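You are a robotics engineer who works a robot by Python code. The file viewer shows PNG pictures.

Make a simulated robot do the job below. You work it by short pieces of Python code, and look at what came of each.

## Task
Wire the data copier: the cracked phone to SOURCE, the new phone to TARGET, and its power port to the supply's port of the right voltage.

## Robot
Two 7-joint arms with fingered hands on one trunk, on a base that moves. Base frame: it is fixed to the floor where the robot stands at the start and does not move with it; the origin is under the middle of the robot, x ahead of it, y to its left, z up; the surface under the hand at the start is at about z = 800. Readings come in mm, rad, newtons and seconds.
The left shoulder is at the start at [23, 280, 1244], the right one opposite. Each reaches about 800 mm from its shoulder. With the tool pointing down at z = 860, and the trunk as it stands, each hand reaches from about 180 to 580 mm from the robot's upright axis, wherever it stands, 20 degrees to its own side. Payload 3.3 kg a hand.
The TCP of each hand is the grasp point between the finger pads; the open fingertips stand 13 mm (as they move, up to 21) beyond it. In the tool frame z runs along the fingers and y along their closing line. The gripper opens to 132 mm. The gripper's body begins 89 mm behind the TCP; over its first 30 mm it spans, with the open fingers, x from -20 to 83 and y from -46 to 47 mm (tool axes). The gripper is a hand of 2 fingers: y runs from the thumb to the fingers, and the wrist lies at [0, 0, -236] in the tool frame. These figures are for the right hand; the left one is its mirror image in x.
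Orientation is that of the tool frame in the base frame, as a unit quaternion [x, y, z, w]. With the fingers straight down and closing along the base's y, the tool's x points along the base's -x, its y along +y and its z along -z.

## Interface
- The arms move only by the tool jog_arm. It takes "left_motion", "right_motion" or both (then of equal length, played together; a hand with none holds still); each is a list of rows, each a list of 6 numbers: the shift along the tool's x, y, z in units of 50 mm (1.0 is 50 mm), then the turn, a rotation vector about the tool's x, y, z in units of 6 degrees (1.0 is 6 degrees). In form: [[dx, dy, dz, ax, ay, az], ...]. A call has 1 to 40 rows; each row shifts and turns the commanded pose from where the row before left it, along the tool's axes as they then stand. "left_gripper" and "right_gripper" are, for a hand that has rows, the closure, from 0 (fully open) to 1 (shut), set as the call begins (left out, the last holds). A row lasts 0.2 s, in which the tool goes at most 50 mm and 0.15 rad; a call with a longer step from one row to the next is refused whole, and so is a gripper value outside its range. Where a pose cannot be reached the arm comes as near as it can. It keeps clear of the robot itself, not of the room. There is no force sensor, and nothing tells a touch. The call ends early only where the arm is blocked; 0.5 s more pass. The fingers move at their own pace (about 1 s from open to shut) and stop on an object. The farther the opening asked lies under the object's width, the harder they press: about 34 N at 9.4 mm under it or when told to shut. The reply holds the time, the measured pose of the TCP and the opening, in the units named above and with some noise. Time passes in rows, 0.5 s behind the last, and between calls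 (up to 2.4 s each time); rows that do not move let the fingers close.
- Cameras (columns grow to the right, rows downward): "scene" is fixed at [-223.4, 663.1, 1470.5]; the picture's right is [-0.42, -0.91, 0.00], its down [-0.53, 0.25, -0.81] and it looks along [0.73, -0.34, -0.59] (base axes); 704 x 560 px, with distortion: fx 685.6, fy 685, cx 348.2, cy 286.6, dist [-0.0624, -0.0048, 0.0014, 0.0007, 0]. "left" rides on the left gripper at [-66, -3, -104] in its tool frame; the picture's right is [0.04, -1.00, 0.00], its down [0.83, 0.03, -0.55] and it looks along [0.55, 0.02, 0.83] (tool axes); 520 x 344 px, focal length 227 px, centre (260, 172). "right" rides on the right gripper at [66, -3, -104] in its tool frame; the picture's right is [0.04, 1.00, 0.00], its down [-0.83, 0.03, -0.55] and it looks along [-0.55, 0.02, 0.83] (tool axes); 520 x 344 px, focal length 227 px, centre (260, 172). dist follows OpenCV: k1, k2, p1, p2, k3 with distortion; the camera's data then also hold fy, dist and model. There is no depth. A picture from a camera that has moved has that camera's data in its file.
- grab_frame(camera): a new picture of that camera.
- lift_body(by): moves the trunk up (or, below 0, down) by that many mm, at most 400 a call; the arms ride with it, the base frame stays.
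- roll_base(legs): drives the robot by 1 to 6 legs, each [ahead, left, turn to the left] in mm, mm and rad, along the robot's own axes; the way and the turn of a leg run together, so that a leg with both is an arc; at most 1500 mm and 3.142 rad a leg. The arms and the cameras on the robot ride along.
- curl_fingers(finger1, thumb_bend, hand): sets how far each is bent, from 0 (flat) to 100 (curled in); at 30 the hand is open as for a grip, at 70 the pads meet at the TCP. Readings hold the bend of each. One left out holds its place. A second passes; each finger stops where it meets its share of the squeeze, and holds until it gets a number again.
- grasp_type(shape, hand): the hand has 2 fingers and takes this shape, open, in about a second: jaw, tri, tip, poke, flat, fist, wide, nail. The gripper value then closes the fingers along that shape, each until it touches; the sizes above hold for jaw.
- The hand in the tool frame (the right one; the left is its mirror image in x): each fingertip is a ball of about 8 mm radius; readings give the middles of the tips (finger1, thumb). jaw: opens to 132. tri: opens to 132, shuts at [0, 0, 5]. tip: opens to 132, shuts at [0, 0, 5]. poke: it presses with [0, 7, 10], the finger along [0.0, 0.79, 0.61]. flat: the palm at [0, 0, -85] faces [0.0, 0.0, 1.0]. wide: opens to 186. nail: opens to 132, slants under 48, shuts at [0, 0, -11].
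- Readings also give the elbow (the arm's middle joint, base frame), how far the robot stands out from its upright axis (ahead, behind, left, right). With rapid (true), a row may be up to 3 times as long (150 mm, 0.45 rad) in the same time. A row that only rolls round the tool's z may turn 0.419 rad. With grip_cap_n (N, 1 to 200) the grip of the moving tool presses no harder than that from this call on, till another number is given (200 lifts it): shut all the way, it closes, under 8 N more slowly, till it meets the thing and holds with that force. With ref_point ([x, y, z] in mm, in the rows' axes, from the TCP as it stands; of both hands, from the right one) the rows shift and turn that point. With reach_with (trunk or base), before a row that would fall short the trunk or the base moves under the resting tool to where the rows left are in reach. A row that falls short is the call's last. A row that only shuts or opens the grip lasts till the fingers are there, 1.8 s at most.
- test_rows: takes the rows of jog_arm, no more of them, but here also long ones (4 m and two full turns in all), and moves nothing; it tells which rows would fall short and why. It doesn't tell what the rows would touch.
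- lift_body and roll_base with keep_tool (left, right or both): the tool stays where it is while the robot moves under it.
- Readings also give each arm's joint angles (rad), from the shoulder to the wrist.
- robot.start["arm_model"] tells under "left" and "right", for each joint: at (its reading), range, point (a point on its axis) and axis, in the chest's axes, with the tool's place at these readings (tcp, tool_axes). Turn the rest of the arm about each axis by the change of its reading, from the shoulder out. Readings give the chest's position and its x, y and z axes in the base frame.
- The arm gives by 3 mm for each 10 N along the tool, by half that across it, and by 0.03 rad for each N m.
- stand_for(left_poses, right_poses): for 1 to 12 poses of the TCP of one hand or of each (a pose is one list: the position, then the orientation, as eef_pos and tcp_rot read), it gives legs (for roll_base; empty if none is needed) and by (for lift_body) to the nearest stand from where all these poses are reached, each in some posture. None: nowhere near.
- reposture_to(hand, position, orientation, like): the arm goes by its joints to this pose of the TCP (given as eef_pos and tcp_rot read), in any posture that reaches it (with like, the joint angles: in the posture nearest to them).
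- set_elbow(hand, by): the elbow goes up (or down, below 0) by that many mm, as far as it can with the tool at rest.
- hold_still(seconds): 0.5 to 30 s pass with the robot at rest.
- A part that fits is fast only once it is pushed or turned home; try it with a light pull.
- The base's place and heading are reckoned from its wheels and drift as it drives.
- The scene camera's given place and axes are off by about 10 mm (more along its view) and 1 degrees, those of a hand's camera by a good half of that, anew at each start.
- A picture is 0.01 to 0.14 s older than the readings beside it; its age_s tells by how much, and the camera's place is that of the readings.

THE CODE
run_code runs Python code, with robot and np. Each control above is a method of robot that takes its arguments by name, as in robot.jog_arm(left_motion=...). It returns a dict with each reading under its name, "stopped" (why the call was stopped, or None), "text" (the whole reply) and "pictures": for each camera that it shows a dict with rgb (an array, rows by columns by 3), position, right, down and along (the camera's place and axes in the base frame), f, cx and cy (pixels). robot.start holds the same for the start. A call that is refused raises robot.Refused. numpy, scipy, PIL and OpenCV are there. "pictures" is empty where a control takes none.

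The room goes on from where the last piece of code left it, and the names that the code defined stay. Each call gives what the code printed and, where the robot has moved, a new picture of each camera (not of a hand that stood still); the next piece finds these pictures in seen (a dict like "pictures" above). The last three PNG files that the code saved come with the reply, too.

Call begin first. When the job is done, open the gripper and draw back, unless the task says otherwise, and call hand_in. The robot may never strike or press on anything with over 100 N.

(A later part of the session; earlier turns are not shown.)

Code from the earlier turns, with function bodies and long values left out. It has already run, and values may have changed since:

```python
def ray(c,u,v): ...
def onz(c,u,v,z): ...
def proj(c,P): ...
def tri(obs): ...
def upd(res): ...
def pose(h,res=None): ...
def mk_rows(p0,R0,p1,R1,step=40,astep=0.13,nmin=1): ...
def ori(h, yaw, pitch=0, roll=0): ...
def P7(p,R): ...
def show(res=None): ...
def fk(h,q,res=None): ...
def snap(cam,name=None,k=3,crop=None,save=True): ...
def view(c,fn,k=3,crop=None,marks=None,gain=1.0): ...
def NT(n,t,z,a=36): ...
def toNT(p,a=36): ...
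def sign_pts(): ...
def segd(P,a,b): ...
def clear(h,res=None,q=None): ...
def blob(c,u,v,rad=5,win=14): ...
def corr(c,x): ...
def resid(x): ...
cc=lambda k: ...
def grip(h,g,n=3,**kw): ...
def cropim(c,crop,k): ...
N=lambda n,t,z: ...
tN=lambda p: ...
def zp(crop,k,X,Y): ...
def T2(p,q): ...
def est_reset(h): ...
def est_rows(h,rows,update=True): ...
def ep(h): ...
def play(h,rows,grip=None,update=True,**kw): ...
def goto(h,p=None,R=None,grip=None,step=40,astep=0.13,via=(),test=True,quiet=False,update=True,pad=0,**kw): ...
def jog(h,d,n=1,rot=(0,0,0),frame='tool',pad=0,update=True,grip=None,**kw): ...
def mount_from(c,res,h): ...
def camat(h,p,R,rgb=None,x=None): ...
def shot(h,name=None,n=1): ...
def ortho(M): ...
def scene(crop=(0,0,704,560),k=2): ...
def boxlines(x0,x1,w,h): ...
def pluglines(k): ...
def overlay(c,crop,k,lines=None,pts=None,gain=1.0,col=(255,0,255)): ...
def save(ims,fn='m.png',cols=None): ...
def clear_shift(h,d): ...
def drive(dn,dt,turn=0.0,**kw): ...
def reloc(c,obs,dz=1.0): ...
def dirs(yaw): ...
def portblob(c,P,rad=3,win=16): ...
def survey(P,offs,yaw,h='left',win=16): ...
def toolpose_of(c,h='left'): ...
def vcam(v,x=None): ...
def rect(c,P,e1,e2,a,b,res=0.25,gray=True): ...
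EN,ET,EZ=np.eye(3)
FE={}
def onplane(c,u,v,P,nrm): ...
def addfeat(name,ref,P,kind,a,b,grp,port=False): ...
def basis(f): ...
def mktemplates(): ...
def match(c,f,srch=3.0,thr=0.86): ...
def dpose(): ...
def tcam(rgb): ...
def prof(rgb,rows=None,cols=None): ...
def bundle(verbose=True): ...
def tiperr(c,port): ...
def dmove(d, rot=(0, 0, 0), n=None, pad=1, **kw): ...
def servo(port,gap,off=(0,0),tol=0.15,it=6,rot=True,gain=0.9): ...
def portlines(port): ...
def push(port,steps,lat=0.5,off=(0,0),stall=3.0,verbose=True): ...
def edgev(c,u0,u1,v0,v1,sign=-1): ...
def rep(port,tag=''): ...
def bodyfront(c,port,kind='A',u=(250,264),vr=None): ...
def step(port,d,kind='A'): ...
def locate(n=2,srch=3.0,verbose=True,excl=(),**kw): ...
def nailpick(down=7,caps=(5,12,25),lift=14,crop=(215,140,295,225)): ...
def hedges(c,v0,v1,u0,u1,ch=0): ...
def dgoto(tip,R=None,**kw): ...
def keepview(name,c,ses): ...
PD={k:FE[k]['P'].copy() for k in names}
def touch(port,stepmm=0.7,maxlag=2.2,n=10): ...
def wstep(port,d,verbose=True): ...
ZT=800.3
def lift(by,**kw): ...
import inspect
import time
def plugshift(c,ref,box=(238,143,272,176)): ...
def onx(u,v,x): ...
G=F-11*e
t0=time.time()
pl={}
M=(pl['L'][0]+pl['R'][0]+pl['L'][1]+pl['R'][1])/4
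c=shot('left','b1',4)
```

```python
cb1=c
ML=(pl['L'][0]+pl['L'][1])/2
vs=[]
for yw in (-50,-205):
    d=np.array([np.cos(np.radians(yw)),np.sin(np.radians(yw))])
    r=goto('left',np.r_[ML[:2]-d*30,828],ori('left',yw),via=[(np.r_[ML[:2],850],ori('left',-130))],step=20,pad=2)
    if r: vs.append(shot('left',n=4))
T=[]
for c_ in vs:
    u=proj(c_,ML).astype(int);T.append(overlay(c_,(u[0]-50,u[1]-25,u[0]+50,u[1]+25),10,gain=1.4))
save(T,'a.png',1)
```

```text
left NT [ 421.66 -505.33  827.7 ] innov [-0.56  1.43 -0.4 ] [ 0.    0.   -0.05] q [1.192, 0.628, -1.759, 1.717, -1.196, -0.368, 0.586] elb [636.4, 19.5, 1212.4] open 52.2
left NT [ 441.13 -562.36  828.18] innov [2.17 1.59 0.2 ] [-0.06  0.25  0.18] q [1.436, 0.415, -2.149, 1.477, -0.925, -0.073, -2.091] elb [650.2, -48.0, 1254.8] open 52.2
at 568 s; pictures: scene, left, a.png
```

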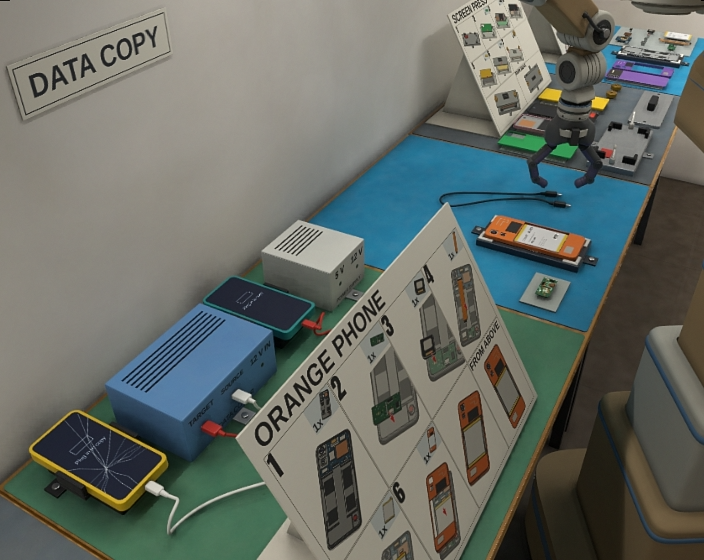

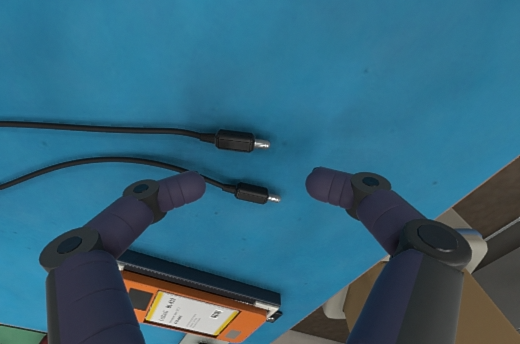

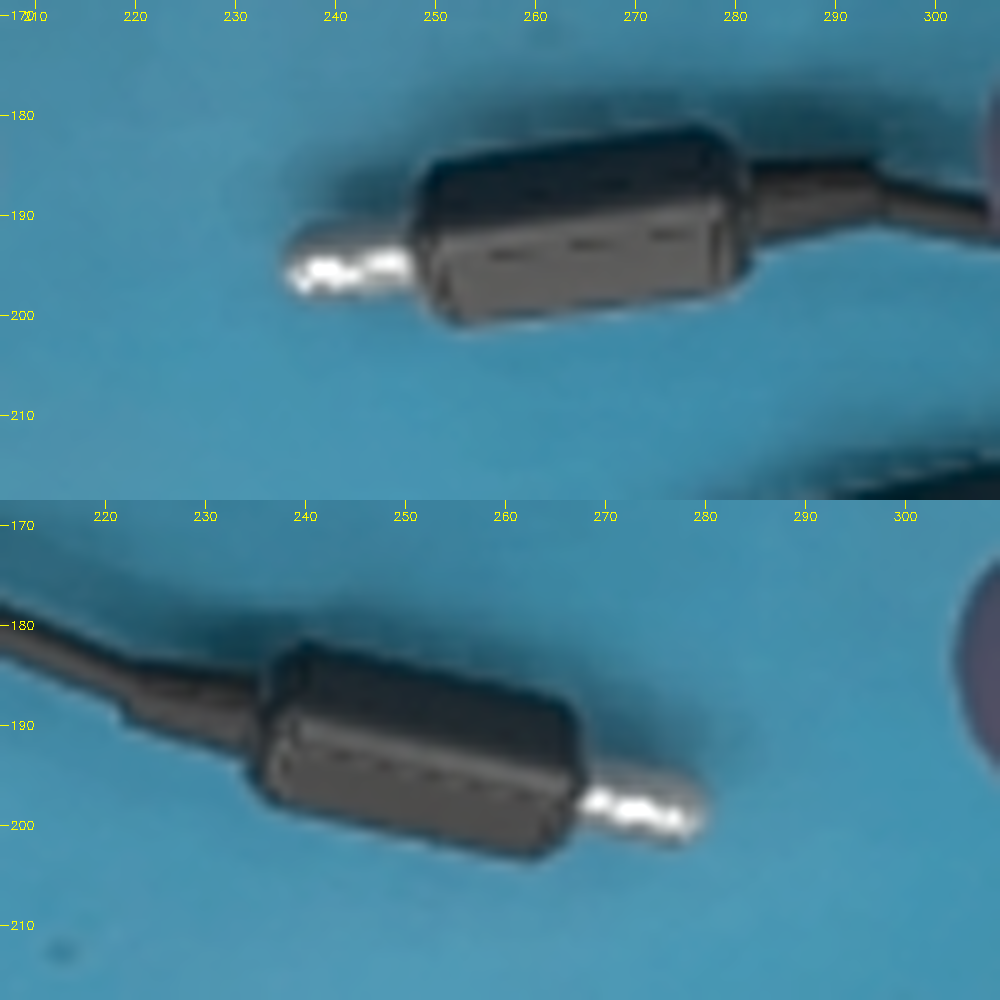

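```python
print(tN(tri([vs[0],vs[1]],[(243,194.4),(274,197.7)])[0]) if isinstance(tri([vs[0],vs[1]],[(243,194.4),(274,197.7)]),tuple) else tN(tri([vs[0],vs[1]],[(243,194.4),(274,197.7)])))
RF=onz(cb1,287.7,139.5,ZT+9);RB=onz(cb1,285.5,106,ZT+9)
LF=onz(cb1,226.3,166.8,ZT+9);LB=onz(cb1,224,138.5,ZT+9)
eR=(RF-RB)/np.linalg.norm(RF-RB);eL=(LF-LB)/np.linalg.norm(LF-LB)
azR=np.degrees(np.arctan2(eR[1],eR[0]));azL=np.degrees(np.arctan2(eL[1],eL[0]));print(tN(RF),tN(LF),azR,azL,np.linalg.norm(RF-RB),np.linalg.norm(LF-LB))
G=RF-16*eR
grip('left',0.83,3)
goto('left',np.r_[G[:2],820],ori('left',azR),via=[(np.r_[G[:2],835],ori('left',azR))],step=15,pad=1)
goto('left',np.r_[G[:2],802],ori('left',azR),step=6,pad=1)
T=[overlay(shot('left'),(150,110,350,240),2.6)]
jog('left',[0,-28,0],6,pad=1)
T.append(overlay(shot('left'),(150,110,350,240),2.6))
jog('left',[0,4,0],1);jog('left',[0,0,-22],3)
G=LF-15*eL
goto('left',np.r_[G[:2],816],ori('left',azL),via=[(np.r_[G[:2],824],ori('left',azL))],step=15,pad=2)
c=shot('left',n=3)
save(T,'a.png',2);save([overlay(c,(200,130,320,220),8,pts=[LF,LB],gain=1.4)],'b.png',1)
```

```text
Traceback (most recent call last):
  File "code123", line 1, in <module>
    print(tN(tri([vs[0],vs[1]],[(243,194.4),(274,197.7)])[0]) if isinstance(tri([vs[0],vs[1]],[(243,194.4),(274,197.7)]),tuple) else tN(tri([vs[0],vs[1]],[(243,194.4),(274,197.7)])))
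                                                                            ~~~^^^^^^^^^^^^^^^^^^^^^^^^^^^^^^^^^^^^^^^^^
TypeError: tri() takes 1 positional argument but 2 were given
at 568 s; pictures: none, as the robot has not moved
```

```python
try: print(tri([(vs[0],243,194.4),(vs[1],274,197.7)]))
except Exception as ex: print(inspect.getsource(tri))
RF=onz(cb1,287.7,139.5,ZT+9);RB=onz(cb1,285.5,106,ZT+9)
LF=onz(cb1,226.3,166.8,ZT+9);LB=onz(cb1,224,138.5,ZT+9)
eR=(RF-RB)/np.linalg.norm(RF-RB);eL=(LF-LB)/np.linalg.norm(LF-LB)
azR=np.degrees(np.arctan2(eR[1],eR[0]));azL=np.degrees(np.arctan2(eL[1],eL[0]));print(tN(RF),tN(LF),azR,azL,np.linalg.norm(RF-RB),np.linalg.norm(LF-LB))
G=RF-16*eR
grip('left',0.83,3)
goto('left',np.r_[G[:2],820],ori('left',azR),via=[(np.r_[G[:2],835],ori('left',azR))],step=15,pad=1)
goto('left',np.r_[G[:2],802],ori('left',azR),step=6,pad=1)
T=[overlay(shot('left'),(150,110,350,240),2.6)]
jog('left',[0,-28,0],6,pad=1)
T.append(overlay(shot('left'),(150,110,350,240),2.6))
jog('left',[0,4,0],1);jog('left',[0,0,-22],3)
G=LF-15*eL
goto('left',np.r_[G[:2],816],ori('left',azL),via=[(np.r_[G[:2],824],ori('left',azL))],step=15,pad=2)
c=shot('left',n=3)
save(T,'a.png',2);save([overlay(c,(200,130,320,220),8,pts=[LF,LB],gain=1.4)],'b.png',1)
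```

```text
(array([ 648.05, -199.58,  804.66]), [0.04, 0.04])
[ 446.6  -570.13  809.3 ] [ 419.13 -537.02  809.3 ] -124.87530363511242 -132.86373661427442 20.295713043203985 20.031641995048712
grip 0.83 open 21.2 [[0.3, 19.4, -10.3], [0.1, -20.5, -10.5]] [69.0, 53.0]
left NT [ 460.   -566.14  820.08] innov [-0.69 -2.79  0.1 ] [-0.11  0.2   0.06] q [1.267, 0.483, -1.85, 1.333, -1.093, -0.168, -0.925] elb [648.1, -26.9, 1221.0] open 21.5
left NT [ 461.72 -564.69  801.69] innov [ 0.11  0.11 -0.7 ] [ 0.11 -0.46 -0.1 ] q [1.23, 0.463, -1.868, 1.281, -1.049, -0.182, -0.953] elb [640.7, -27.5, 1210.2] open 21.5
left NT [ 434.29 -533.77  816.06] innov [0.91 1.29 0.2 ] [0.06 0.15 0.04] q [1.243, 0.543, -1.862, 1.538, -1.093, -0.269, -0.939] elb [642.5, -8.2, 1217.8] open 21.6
at 579 s; pictures: scene, left, a.png, b.png
```

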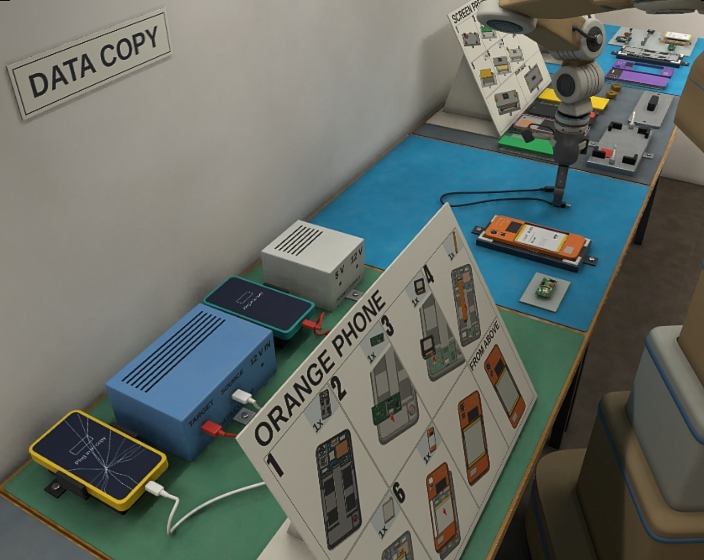

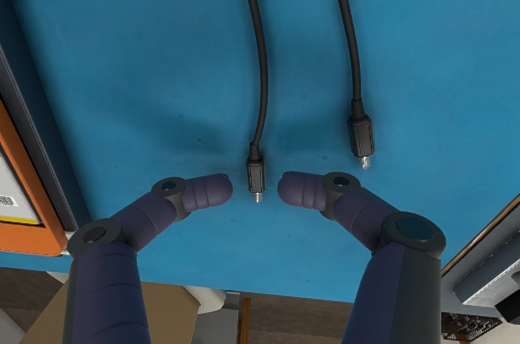

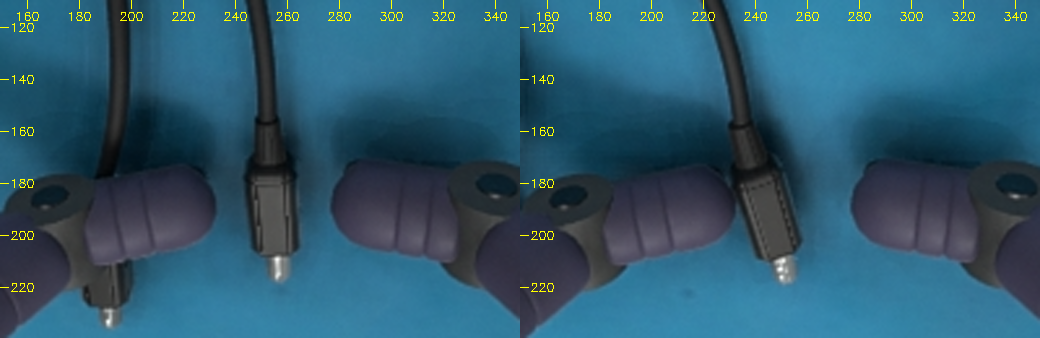

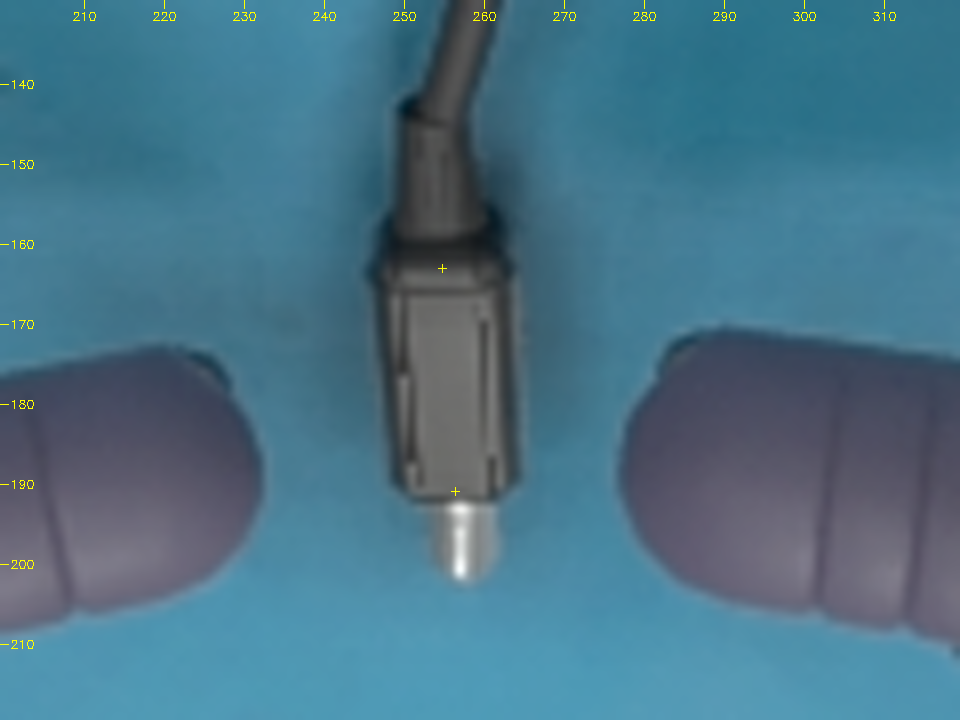

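```python
F=onz(c,256.3,192.2,ZT+9);G=F-14.3*eL
goto('left',np.r_[G[:2],803],ori('left',azL),step=5,pad=2)
cB=nailpick()
save([overlay(cB,(220,145,295,230),11,gain=1.4)],'a.png',1)
```

```text
left NT [ 431.87 -534.02  802.85] innov [-1.4  -0.17 -0.6 ] [0.06 0.15 0.04] q [1.215, 0.524, -1.871, 1.497, -1.063, -0.278, -0.96] elb [640.5, -12.7, 1212.4] open 21.6
[ 661.04 -186.27  795.85] [661.8, -185.4, 797.4]
grip 1.0 open 8.6 [[0.1, 10.9, -11.5], [-0.2, -12.6, -11.7]] [73.0, 57.0]
grip 1.0 open 6.5 [[-0.6, 9.9, -11.8], [-0.6, -12.5, -11.7]] [74.0, 58.0]
grip 1.0 open 5.5 [[-0.6, 9.9, -11.8], [-0.6, -12.5, -11.7]] [74.0, 58.0]
z on mat [660.9, -185.8, 797.0]
5.5 [[-0.6, 9.9, -11.8], [-0.6, -12.5, -11.7]]
at 586 s; pictures: scene, left, m.png, a.png
```

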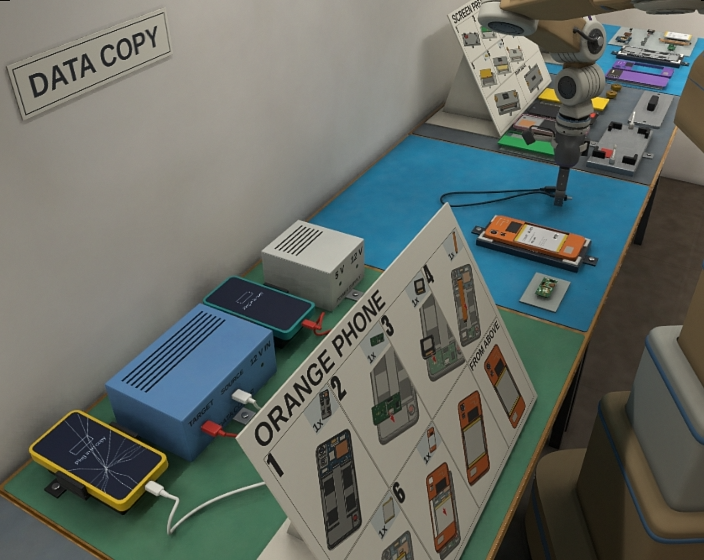

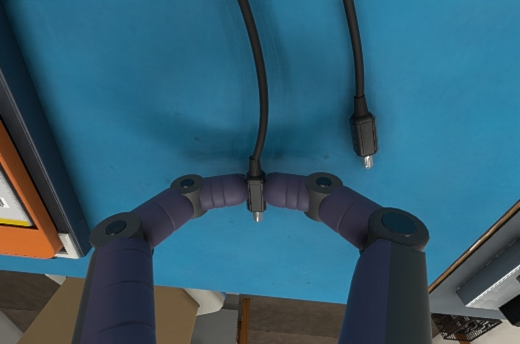

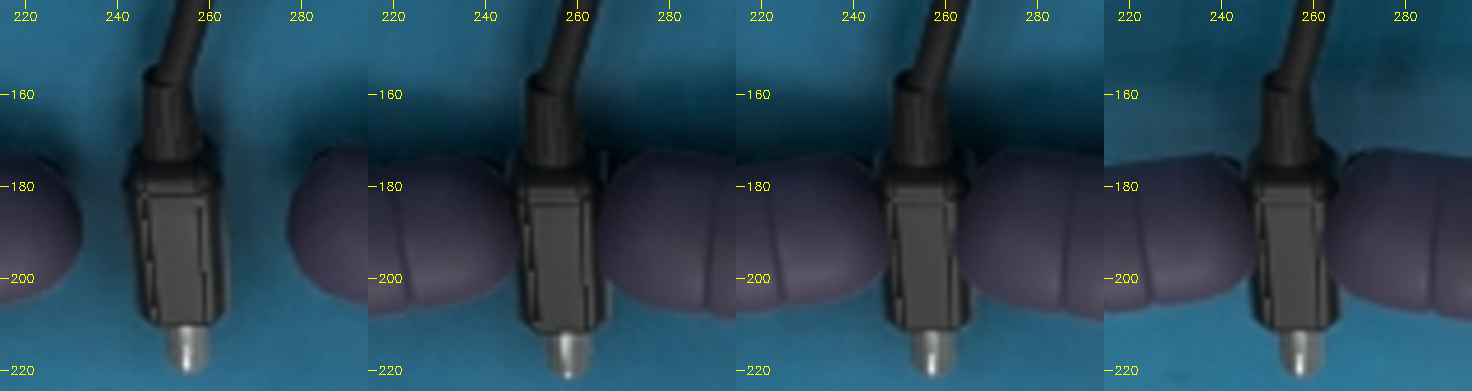

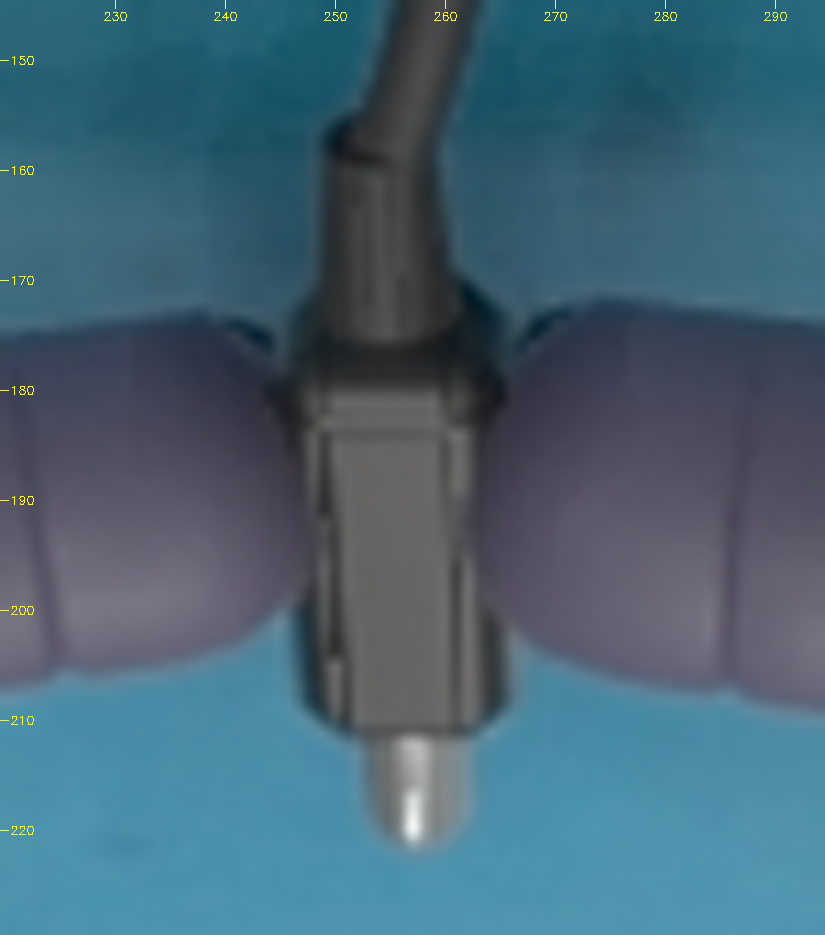

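```python
zc=-8.3;q=onz(tcam(None),257.4,221.7,zc-2.2);q[2]=zc;print(q)
HELD=dict(q=q,Rg=ori('left',0),kind='B',ref=cB,box=(247,160,265,214),ch='mean')
r=goto('left',N(560,-500,1000),ori('left',-60),via=[(N(445,-530,860),ori('left',azL))],step=25,astep=0.12)
S1=scene((330,60,660,300),2)
r=goto('left',N(715,-450,1150),ori('left',0),step=20,astep=0.1,pad=2)
S2=scene((330,60,660,300),2)
c=shot('left');save([S1,S2],'a.png',2)
```

```text
[24.1  -0.73 -8.3 ]
left NT [ 560.04 -498.83  999.92] innov [-0.77  1.17 -0.1 ] [-0.16 -0.04 -0.26] q [1.895, 0.859, -2.096, 1.721, -1.258, 0.159, 0.187] elb [632.9, 81.8, 1364.0] open 5.8
NOT MOVED: left hand would fall short: row 12 (row 12: joint 3, 5 at its end (1 is at the shoulder); short by 9.0 mm and 0.035 rad; another posture of the arm reaches the last pose; with reach_with the robot looks for a place from which the rows are in reach)
left fingertips at the last pose, as now bent (base frame): [[843.0, 35.0, 1161.0], [843.0, 57.0, 1162.0]]
at 590 s; pictures: scene, left, a.png
```

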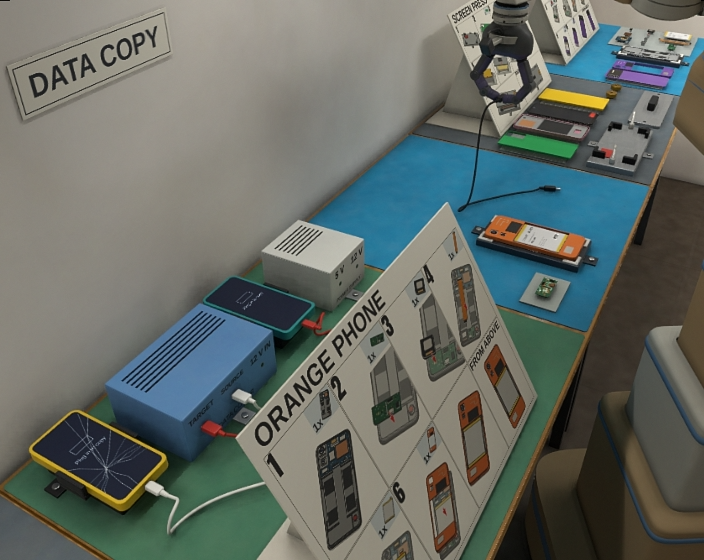

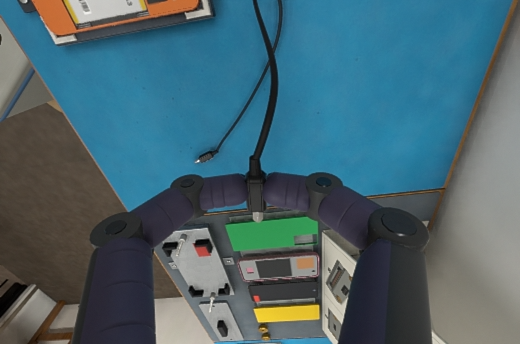

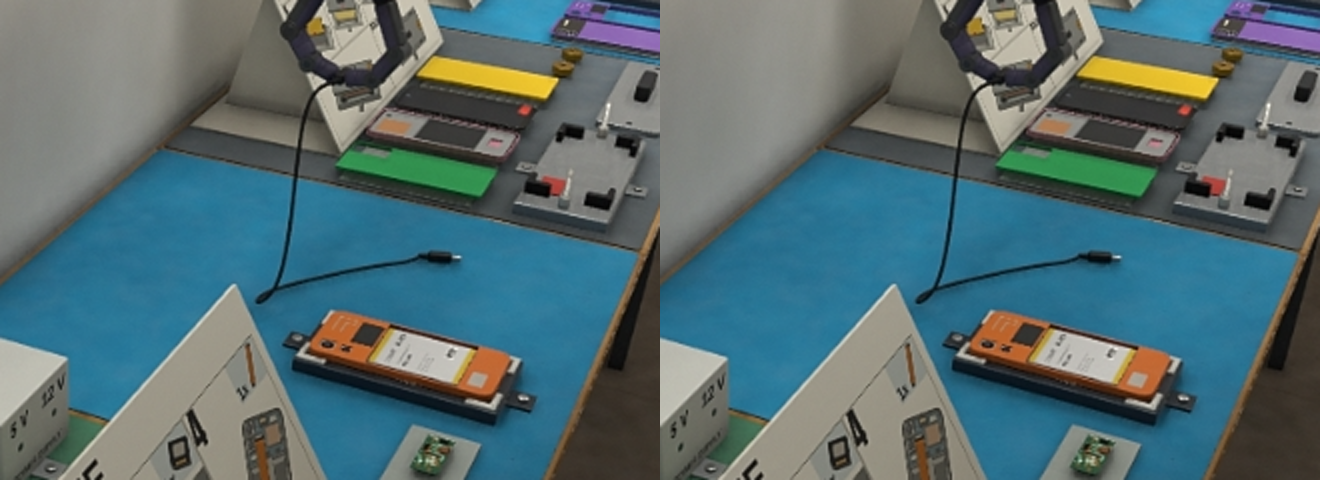

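```python
r=goto('left',N(725,-390,1050),ori('left',10),step=20,astep=0.1,pad=1)
S1=scene((300,60,630,300),2)
if r: r=goto('left',N(735,-250,1050),ori('left',35),step=20,astep=0.1,pad=1)
S2=scene((300,60,630,300),2)
save([S1,S2],'a.png',2)
```

```text
left NT [ 724.62 -389.58 1050.  ] innov [-0.66  0.15  0.  ] [0.23 0.02 0.1 ] q [2.019, 1.019, -2.21, 1.072, -1.454, 0.314, 0.583] elb [608.7, 124.2, 1371.2] open 5.8
NOT MOVED: left hand would fall short: row 6, 7 (row 6: joint 3, 5 at its end (1 is at the shoulder); short by 11.0 mm and 0.035 rad; another posture of the arm reaches the last pose; with reach_with the robot looks for a place from which the rows are in reach)
left fingertips at the last pose, as now bent (base frame): [[750.0, 212.0, 1061.0], [737.0, 230.0, 1062.0]]
at 594 s; pictures: scene, left, a.png
```

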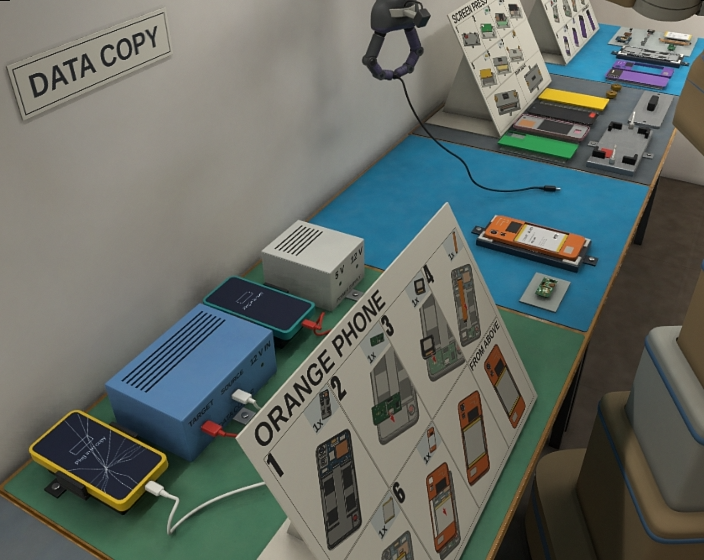

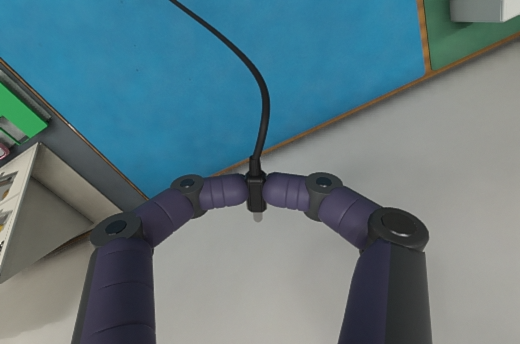

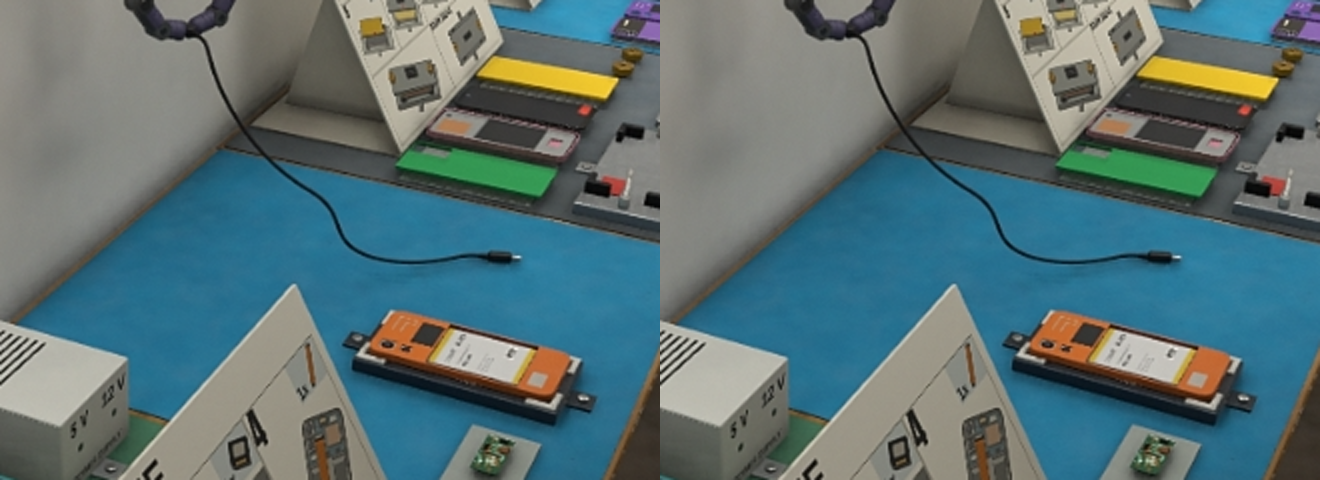

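```python
drive(0,150);S1=scene((250,60,630,330),1.8)
drive(0,110);S2=scene((250,60,630,330),1.8)
save([S1,S2],'a.png',2)
```

```text
base [  34.18 -207.5 ] -22.97560758474601 left [ 723.83 -234.24 1049.8 ] {'upper': 207, 'fore': 265, 'wrist': 359, 'hand': 302, 'cam': 264}
base [ 32.56 -97.3 ] -23.433973820850667 left [ 722.79 -127.03 1050.8 ] {'upper': 197, 'fore': 255, 'wrist': 312, 'hand': 245, 'cam': 207}
at 597 s; pictures: scene, right, left, a.png
```

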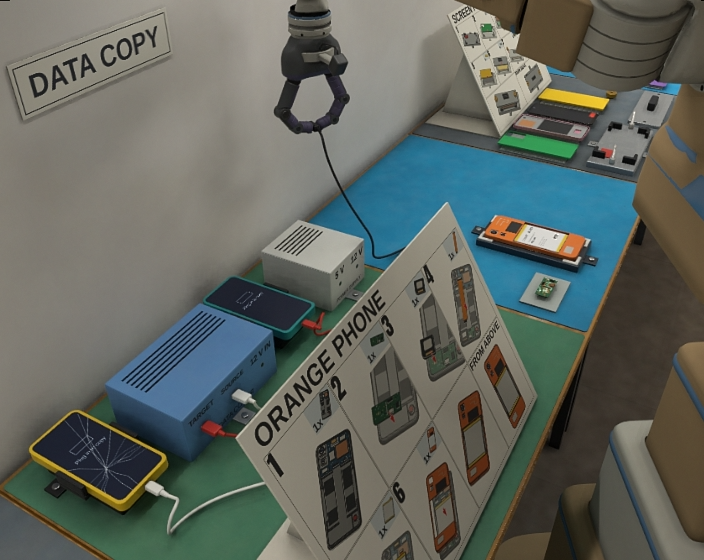

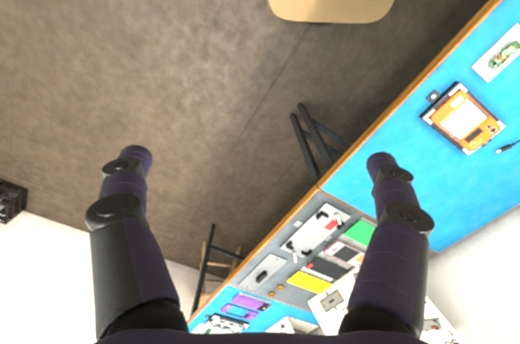

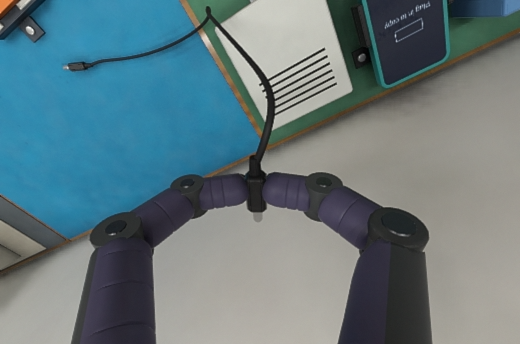

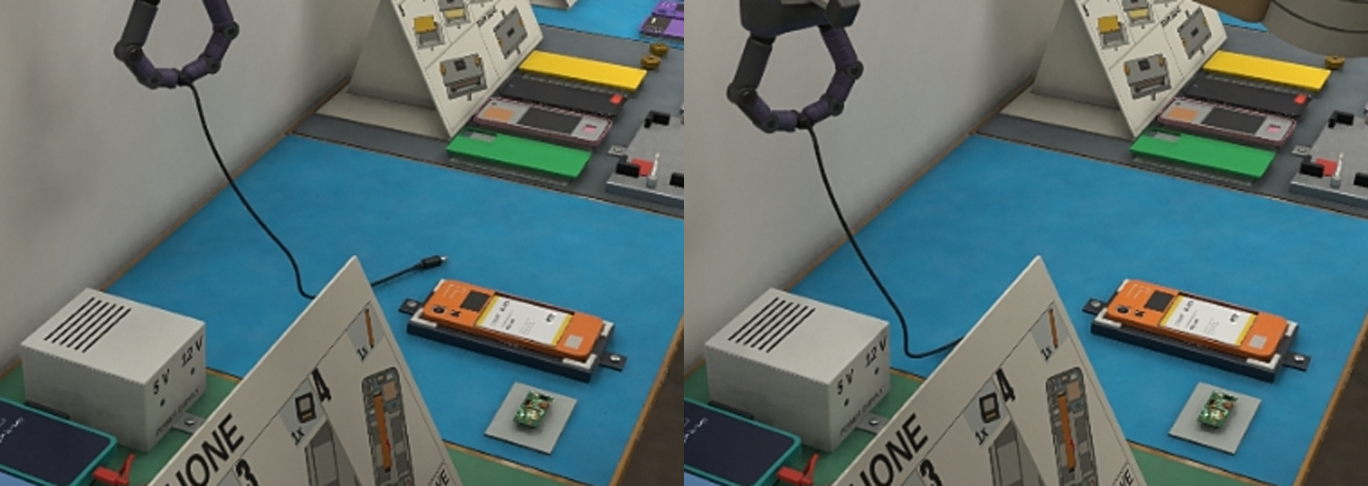

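```python
r=goto('left',N(610,-120,1020),ori('left',35),step=20,astep=0.1)
if r:r=goto('left',N(590,0,950),ori('left',55),step=20,astep=0.1);print(clear('left'))
if r:r=goto('left',N(592,72,905),ori('left',45),step=20,astep=0.1);print(clear('left'))
c=shot('left');view(c,'a.png',2)
```

```text
left NT [ 611.15 -117.93 1019.4 ] innov [-0.39  3.54 -0.9 ] [-0.07 -0.14  0.17] q [2.1, 1.251, -2.18, 1.838, -1.417, 0.12, 1.566] elb [412.5, 395.3, 1353.3] open 5.8
left NT [590.15   1.14 949.41] innov [-0.82  1.56 -0.9 ] [-0.36 -0.06  0.18] q [1.979, 1.7, -2.178, 2.004, -1.396, -0.131, 1.672] elb [322.2, 457.8, 1295.0] open 5.8
{'upper': 154, 'fore': 166, 'wrist': 125, 'hand': 80, 'cam': 39}
left NT [591.98  72.74 905.36] innov [-0.85  1.15  0.7 ] [-0.    0.   -0.08] q [1.728, 1.866, -2.119, 1.913, -1.204, -0.175, 1.215] elb [269.1, 474.9, 1287.7] open 5.7
{'upper': 147, 'fore': 136, 'wrist': 103, 'hand': 83, 'cam': 57}
at 603 s; pictures: scene, left, a.png
```

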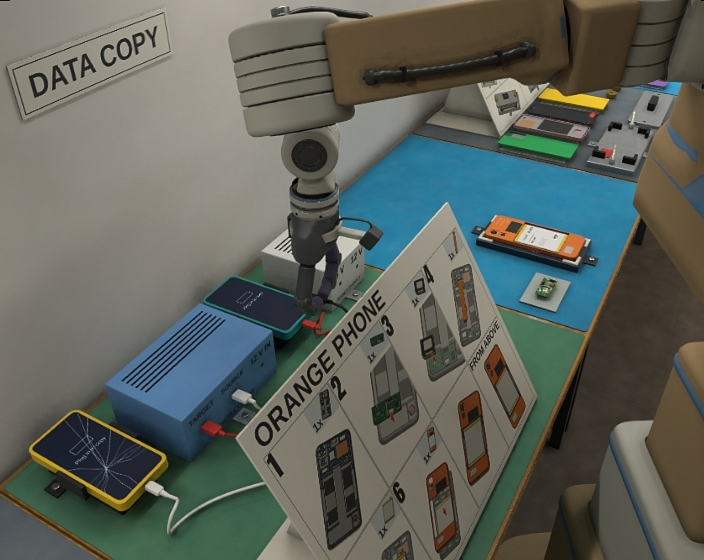

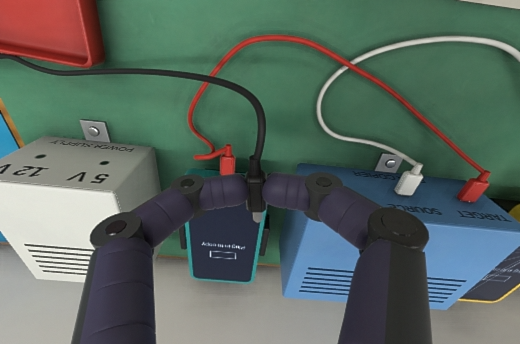

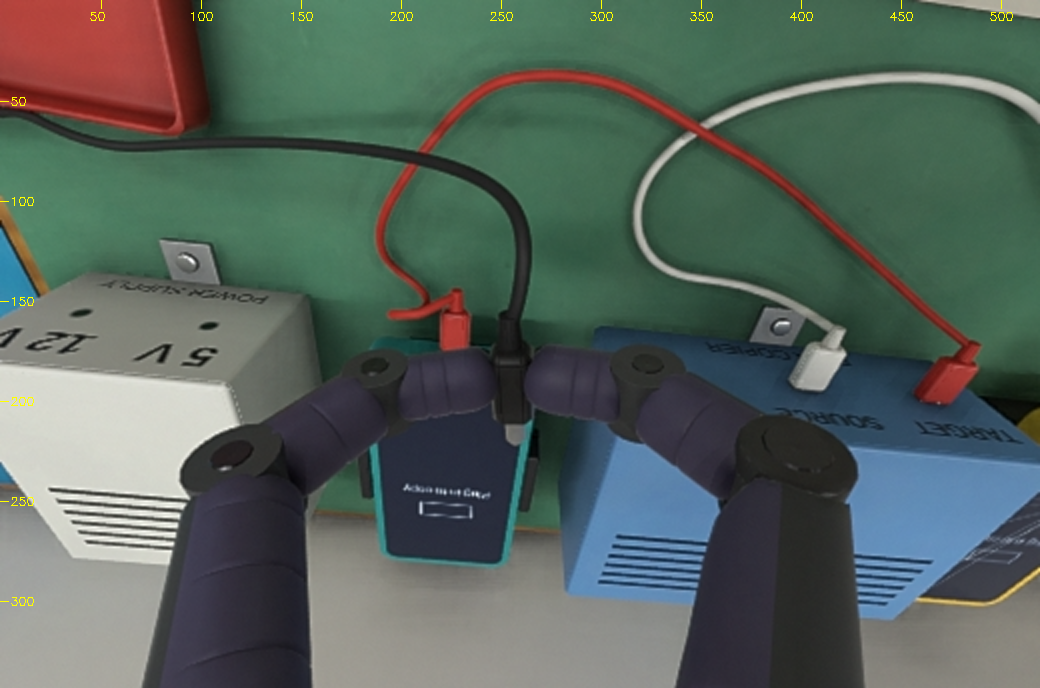

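```python
goto('left',N(602,74,895),ori('left',35.3),step=20,astep=0.1)
r=upd(robot.set_elbow(hand='left',by=45));print(r['left_joint angles'],r['left_elbow'],clear('left'))
drive(0,72)
goto('left',N(590,150,865),ori('left',35.3),step=15,astep=0.1,pad=1)
c=locate(3,srch=6.5);print(tiperr(c,'pin'),plugshift(c,cB,HELD['box']),c['feats'],clear('left'))
save([overlay(c,(120,110,400,280),3.6,pts=[PD['pin'],PD['src']])],'a.png',1)
```

```text
left NT [602.11  73.94 895.18] innov [0.35 0.04 0.5 ] [ 0.11  0.03 -0.13] q [1.728, 1.841, -2.147, 1.861, -1.168, -0.164, 1.014] elb [277.8, 475.4, 1284.3] open 5.7
[0.965, 1.782, -1.618, 1.892, -0.916, -0.082, 1.1] [300.6, 464.9, 1328.5] {'upper': 176, 'fore': 135, 'wrist': 107, 'hand': 92, 'cam': 71}
base [ 31.31 -29.15] -23.032903364259095 left [602.47 145.88 896.3 ] {'upper': 176, 'fore': 136, 'wrist': 109, 'hand': 94, 'cam': 71}
left NT [589.66 150.46 864.9 ] innov [-1.04  0.34 -0.2 ] [ 0.14 -0.07 -0.13] q [0.913, 1.737, -1.716, 1.876, -0.77, -0.126, 1.1] elb [268.3, 525.0, 1314.4] open 5.7
loc 8 rms 0.06 corr [-0.1  -0.8   0.96  0.51  0.04  0.24] sd [0.06 0.07 0.1 ]
[-24.42  -1.93  33.16] (array([0.5 , 7.83]), 0.45) ['TA', 'RG', 'DA', '12', 'V', 'IN', 'tealcr', 'tealplug'] {'upper': 170, 'fore': 109, 'wrist': 88, 'hand': 82, 'cam': 77}
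at 608 s; pictures: scene, right, left, a.png
```

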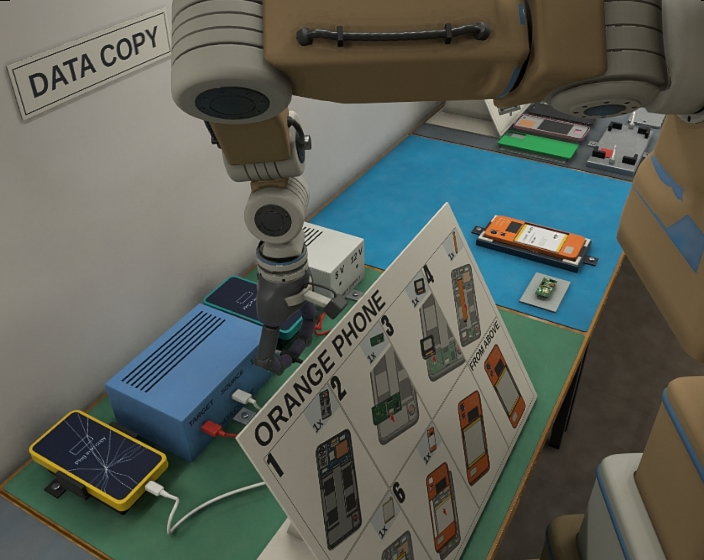

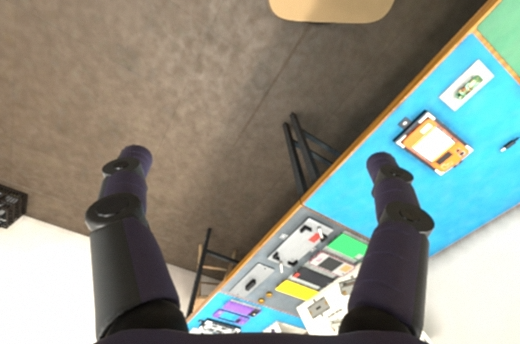

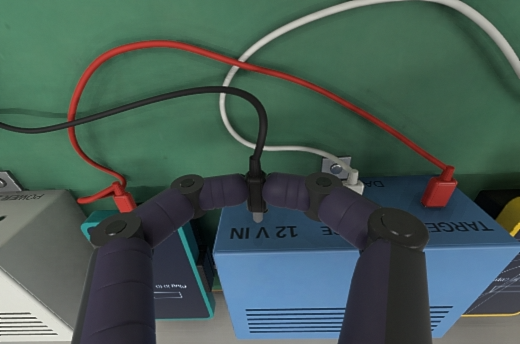

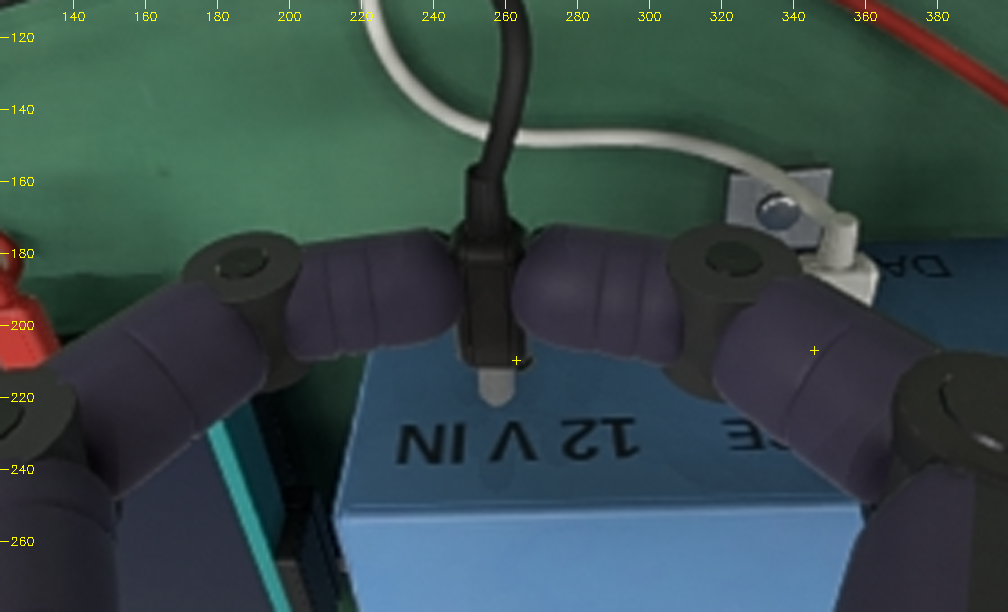

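```python
dgoto(PD['pin']+[-14,0,0],step=10,pad=2)
c=locate(4);print(tiperr(c,'pin'),c['feats'])
for c_ in (cB,c):
    im=c_['rgb'].astype(float)
    print(np.round(im[213:217,249:267,0].mean(0),0))
    print([(v,int(im[v,256:260,0].mean())) for v in range(208,226)])
save([overlay(cB,(235,148,280,245),10,gain=1.6),overlay(c,(235,148,280,245),10,gain=1.6,lines=portlines('pin'))],'a.png',2)
```

```text
left NT [600.18 152.31 831.61] innov [ 0.44  1.23 -0.66] [0.42 0.03 0.02] q [0.864, 1.634, -1.773, 1.733, -0.661, -0.087, 1.091] elb [285.5, 515.7, 1296.4] open 5.7
loc 6 rms 0.03 corr [-0.39 -0.28 -0.77  0.07  0.06  0.08] sd [0.09 0.04 0.12]
[-13.99  -0.01  -1.  ] ['ET', '12', 'V', 'IN', 'pin', 'tealcr']
[ 46.  46.  51.  62.  58.  70.  81. 109. 140. 142. 104. 100.  92.  82.  57.  48.  46.  44.]
[(208, 70), (209, 70), (210, 68), (211, 62), (212, 122), (213, 132), (214, 125), (215, 119), (216, 118), (217, 137), (218, 139), (219, 145), (220, 141), (221, 102), (222, 71), (223, 53), (224, 47), (225, 46)]
[28. 28. 29. 32. 42. 44. 42. 45. 48. 47. 44. 43. 42. 43. 31. 29. 30. 30.]
[(208, 28), (209, 29), (210, 27), (211, 25), (212, 37), (213, 50), (214, 45), (215, 43), (216, 43), (217, 42), (218, 40), (219, 39), (220, 38), (221, 35), (222, 35), (223, 31), (224, 31), (225, 33)]
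at 610 s; pictures: scene, left, a.png
```

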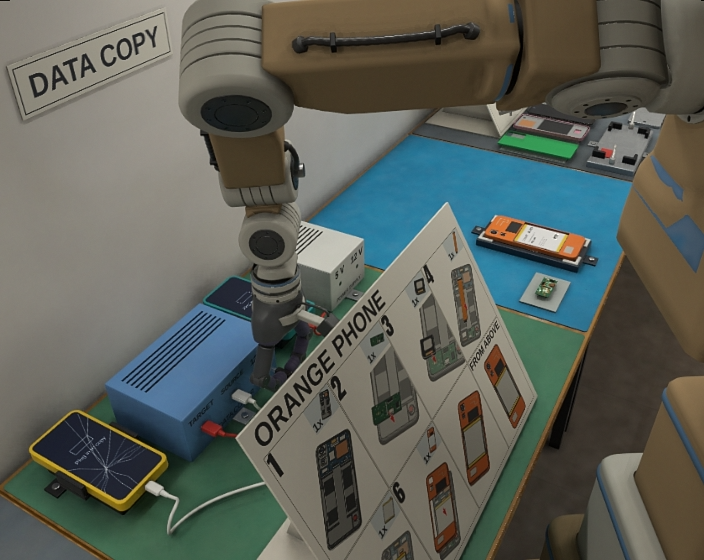

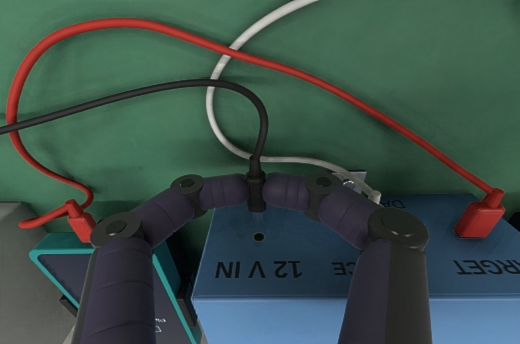

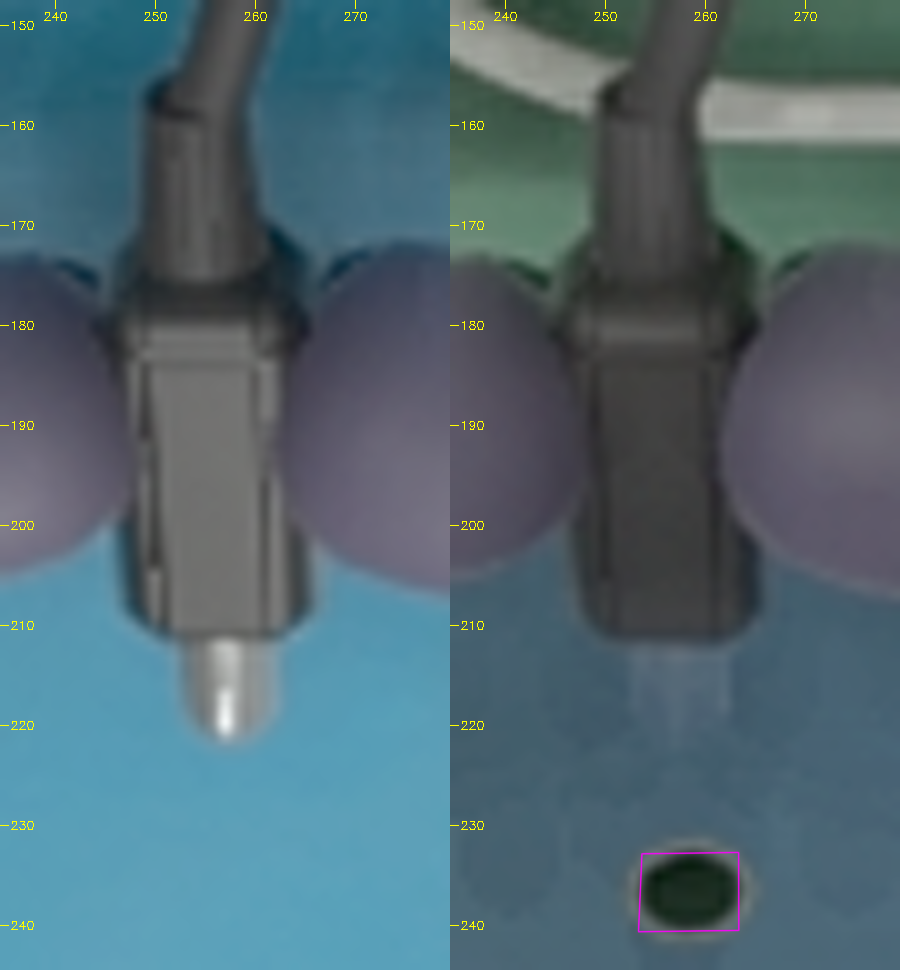

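```python
q=onz(tcam(None),257.5,222.15,zc-2.2);q[2]=zc;HELD['q']=q;print(q)
HELD['box']=(248,160,264,200)
dgoto(PD['pin']+[-5,0,0],step=5,pad=1)
c=servo('pin',2.8,it=4,gain=0.7);HELD['ref']=c
print(tiperr(c,'pin'))
T=push('pin',[0.6,0.6,0.6,0.7,0.7,0.8,1,1,1,1],lat=0.5,stall=2.6)
save([overlay(c_,(232,150,284,240),7,gain=1.7) for c_ in (T[max(0,len(T)-7)],T[-4],T[-1])],'a.png',3)
print(plugshift(T[-1],HELD['ref'],HELD['box']))
```

```text
[24.46 -0.78 -8.3 ]
left NT [608.62 152.17 832.36] innov [ 0.02 -1.22 -0.77] [-0.14  0.04  0.21] q [0.867, 1.628, -1.763, 1.695, -0.67, -0.052, 1.073] elb [286.8, 517.0, 1296.5] open 5.7
  tip [-2.98  0.24  0.55] rot [ 0.35 -0.09 -0.1 ] n 5
  tip [-2.8  -0.21  0.57] rot [ 0.2  -0.   -0.09] n 5
  tip [-2.91 -0.23 -0.16] rot [ 0.22 -0.09 -0.1 ] n 5
  tip [-2.97 -0.19 -0.14] rot [ 0.2  -0.08 -0.1 ] n 5
[-2.97 -0.19 -0.14]
cmd 0.6 tip [-2.16  0.41  0.2 ] lag -0.2 rot [-0.2   0.11  0.08] n 5 open 5.7
cmd 1.2 tip [-2.23  0.37  0.21] lag 0.5 rot [-0.21  0.19  0.1 ] n 5 open 5.7
cmd 1.8 tip [-0.85  0.03 -0.56] lag -0.3 rot [-0.2   0.19  0.09] n 5 open 5.7
cmd 2.5 tip [-0.45  0.44 -0.3 ] lag -0.0 rot [-0.19  0.18  0.09] n 5 open 5.7
cmd 3.2 tip [-0.08  0.04 -0.13] lag 0.3 rot [-0.16  0.19  0.09] n 5 open 5.7
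cmd 4.0 tip [ 0.58 -0.1  -0.09] lag 0.5 rot [-0.17  0.24  0.11] n 5 open 5.5
cmd 5.0 tip [ 1.18 -0.16 -0.08] lag 0.9 rot [-0.2   0.29  0.13] n 5 open 5.4
cmd 6.0 tip [ 2.23 -0.12 -0.05] lag 0.8 rot [-0.09  0.28  0.11] n 5 open 5.4
cmd 7.0 tip [ 2.55 -0.08 -0.12] lag 1.5 rot [0.04 0.25 0.1 ] n 5 open 5.4
cmd 8.0 tip [ 2.76 -0.06 -0.14] lag 2.3 rot [0.06 0.24 0.07] n 5 open 5.4
(array([ 0.33, -0.17]), 0.97)
at 618 s; pictures: scene, left, a.png
```

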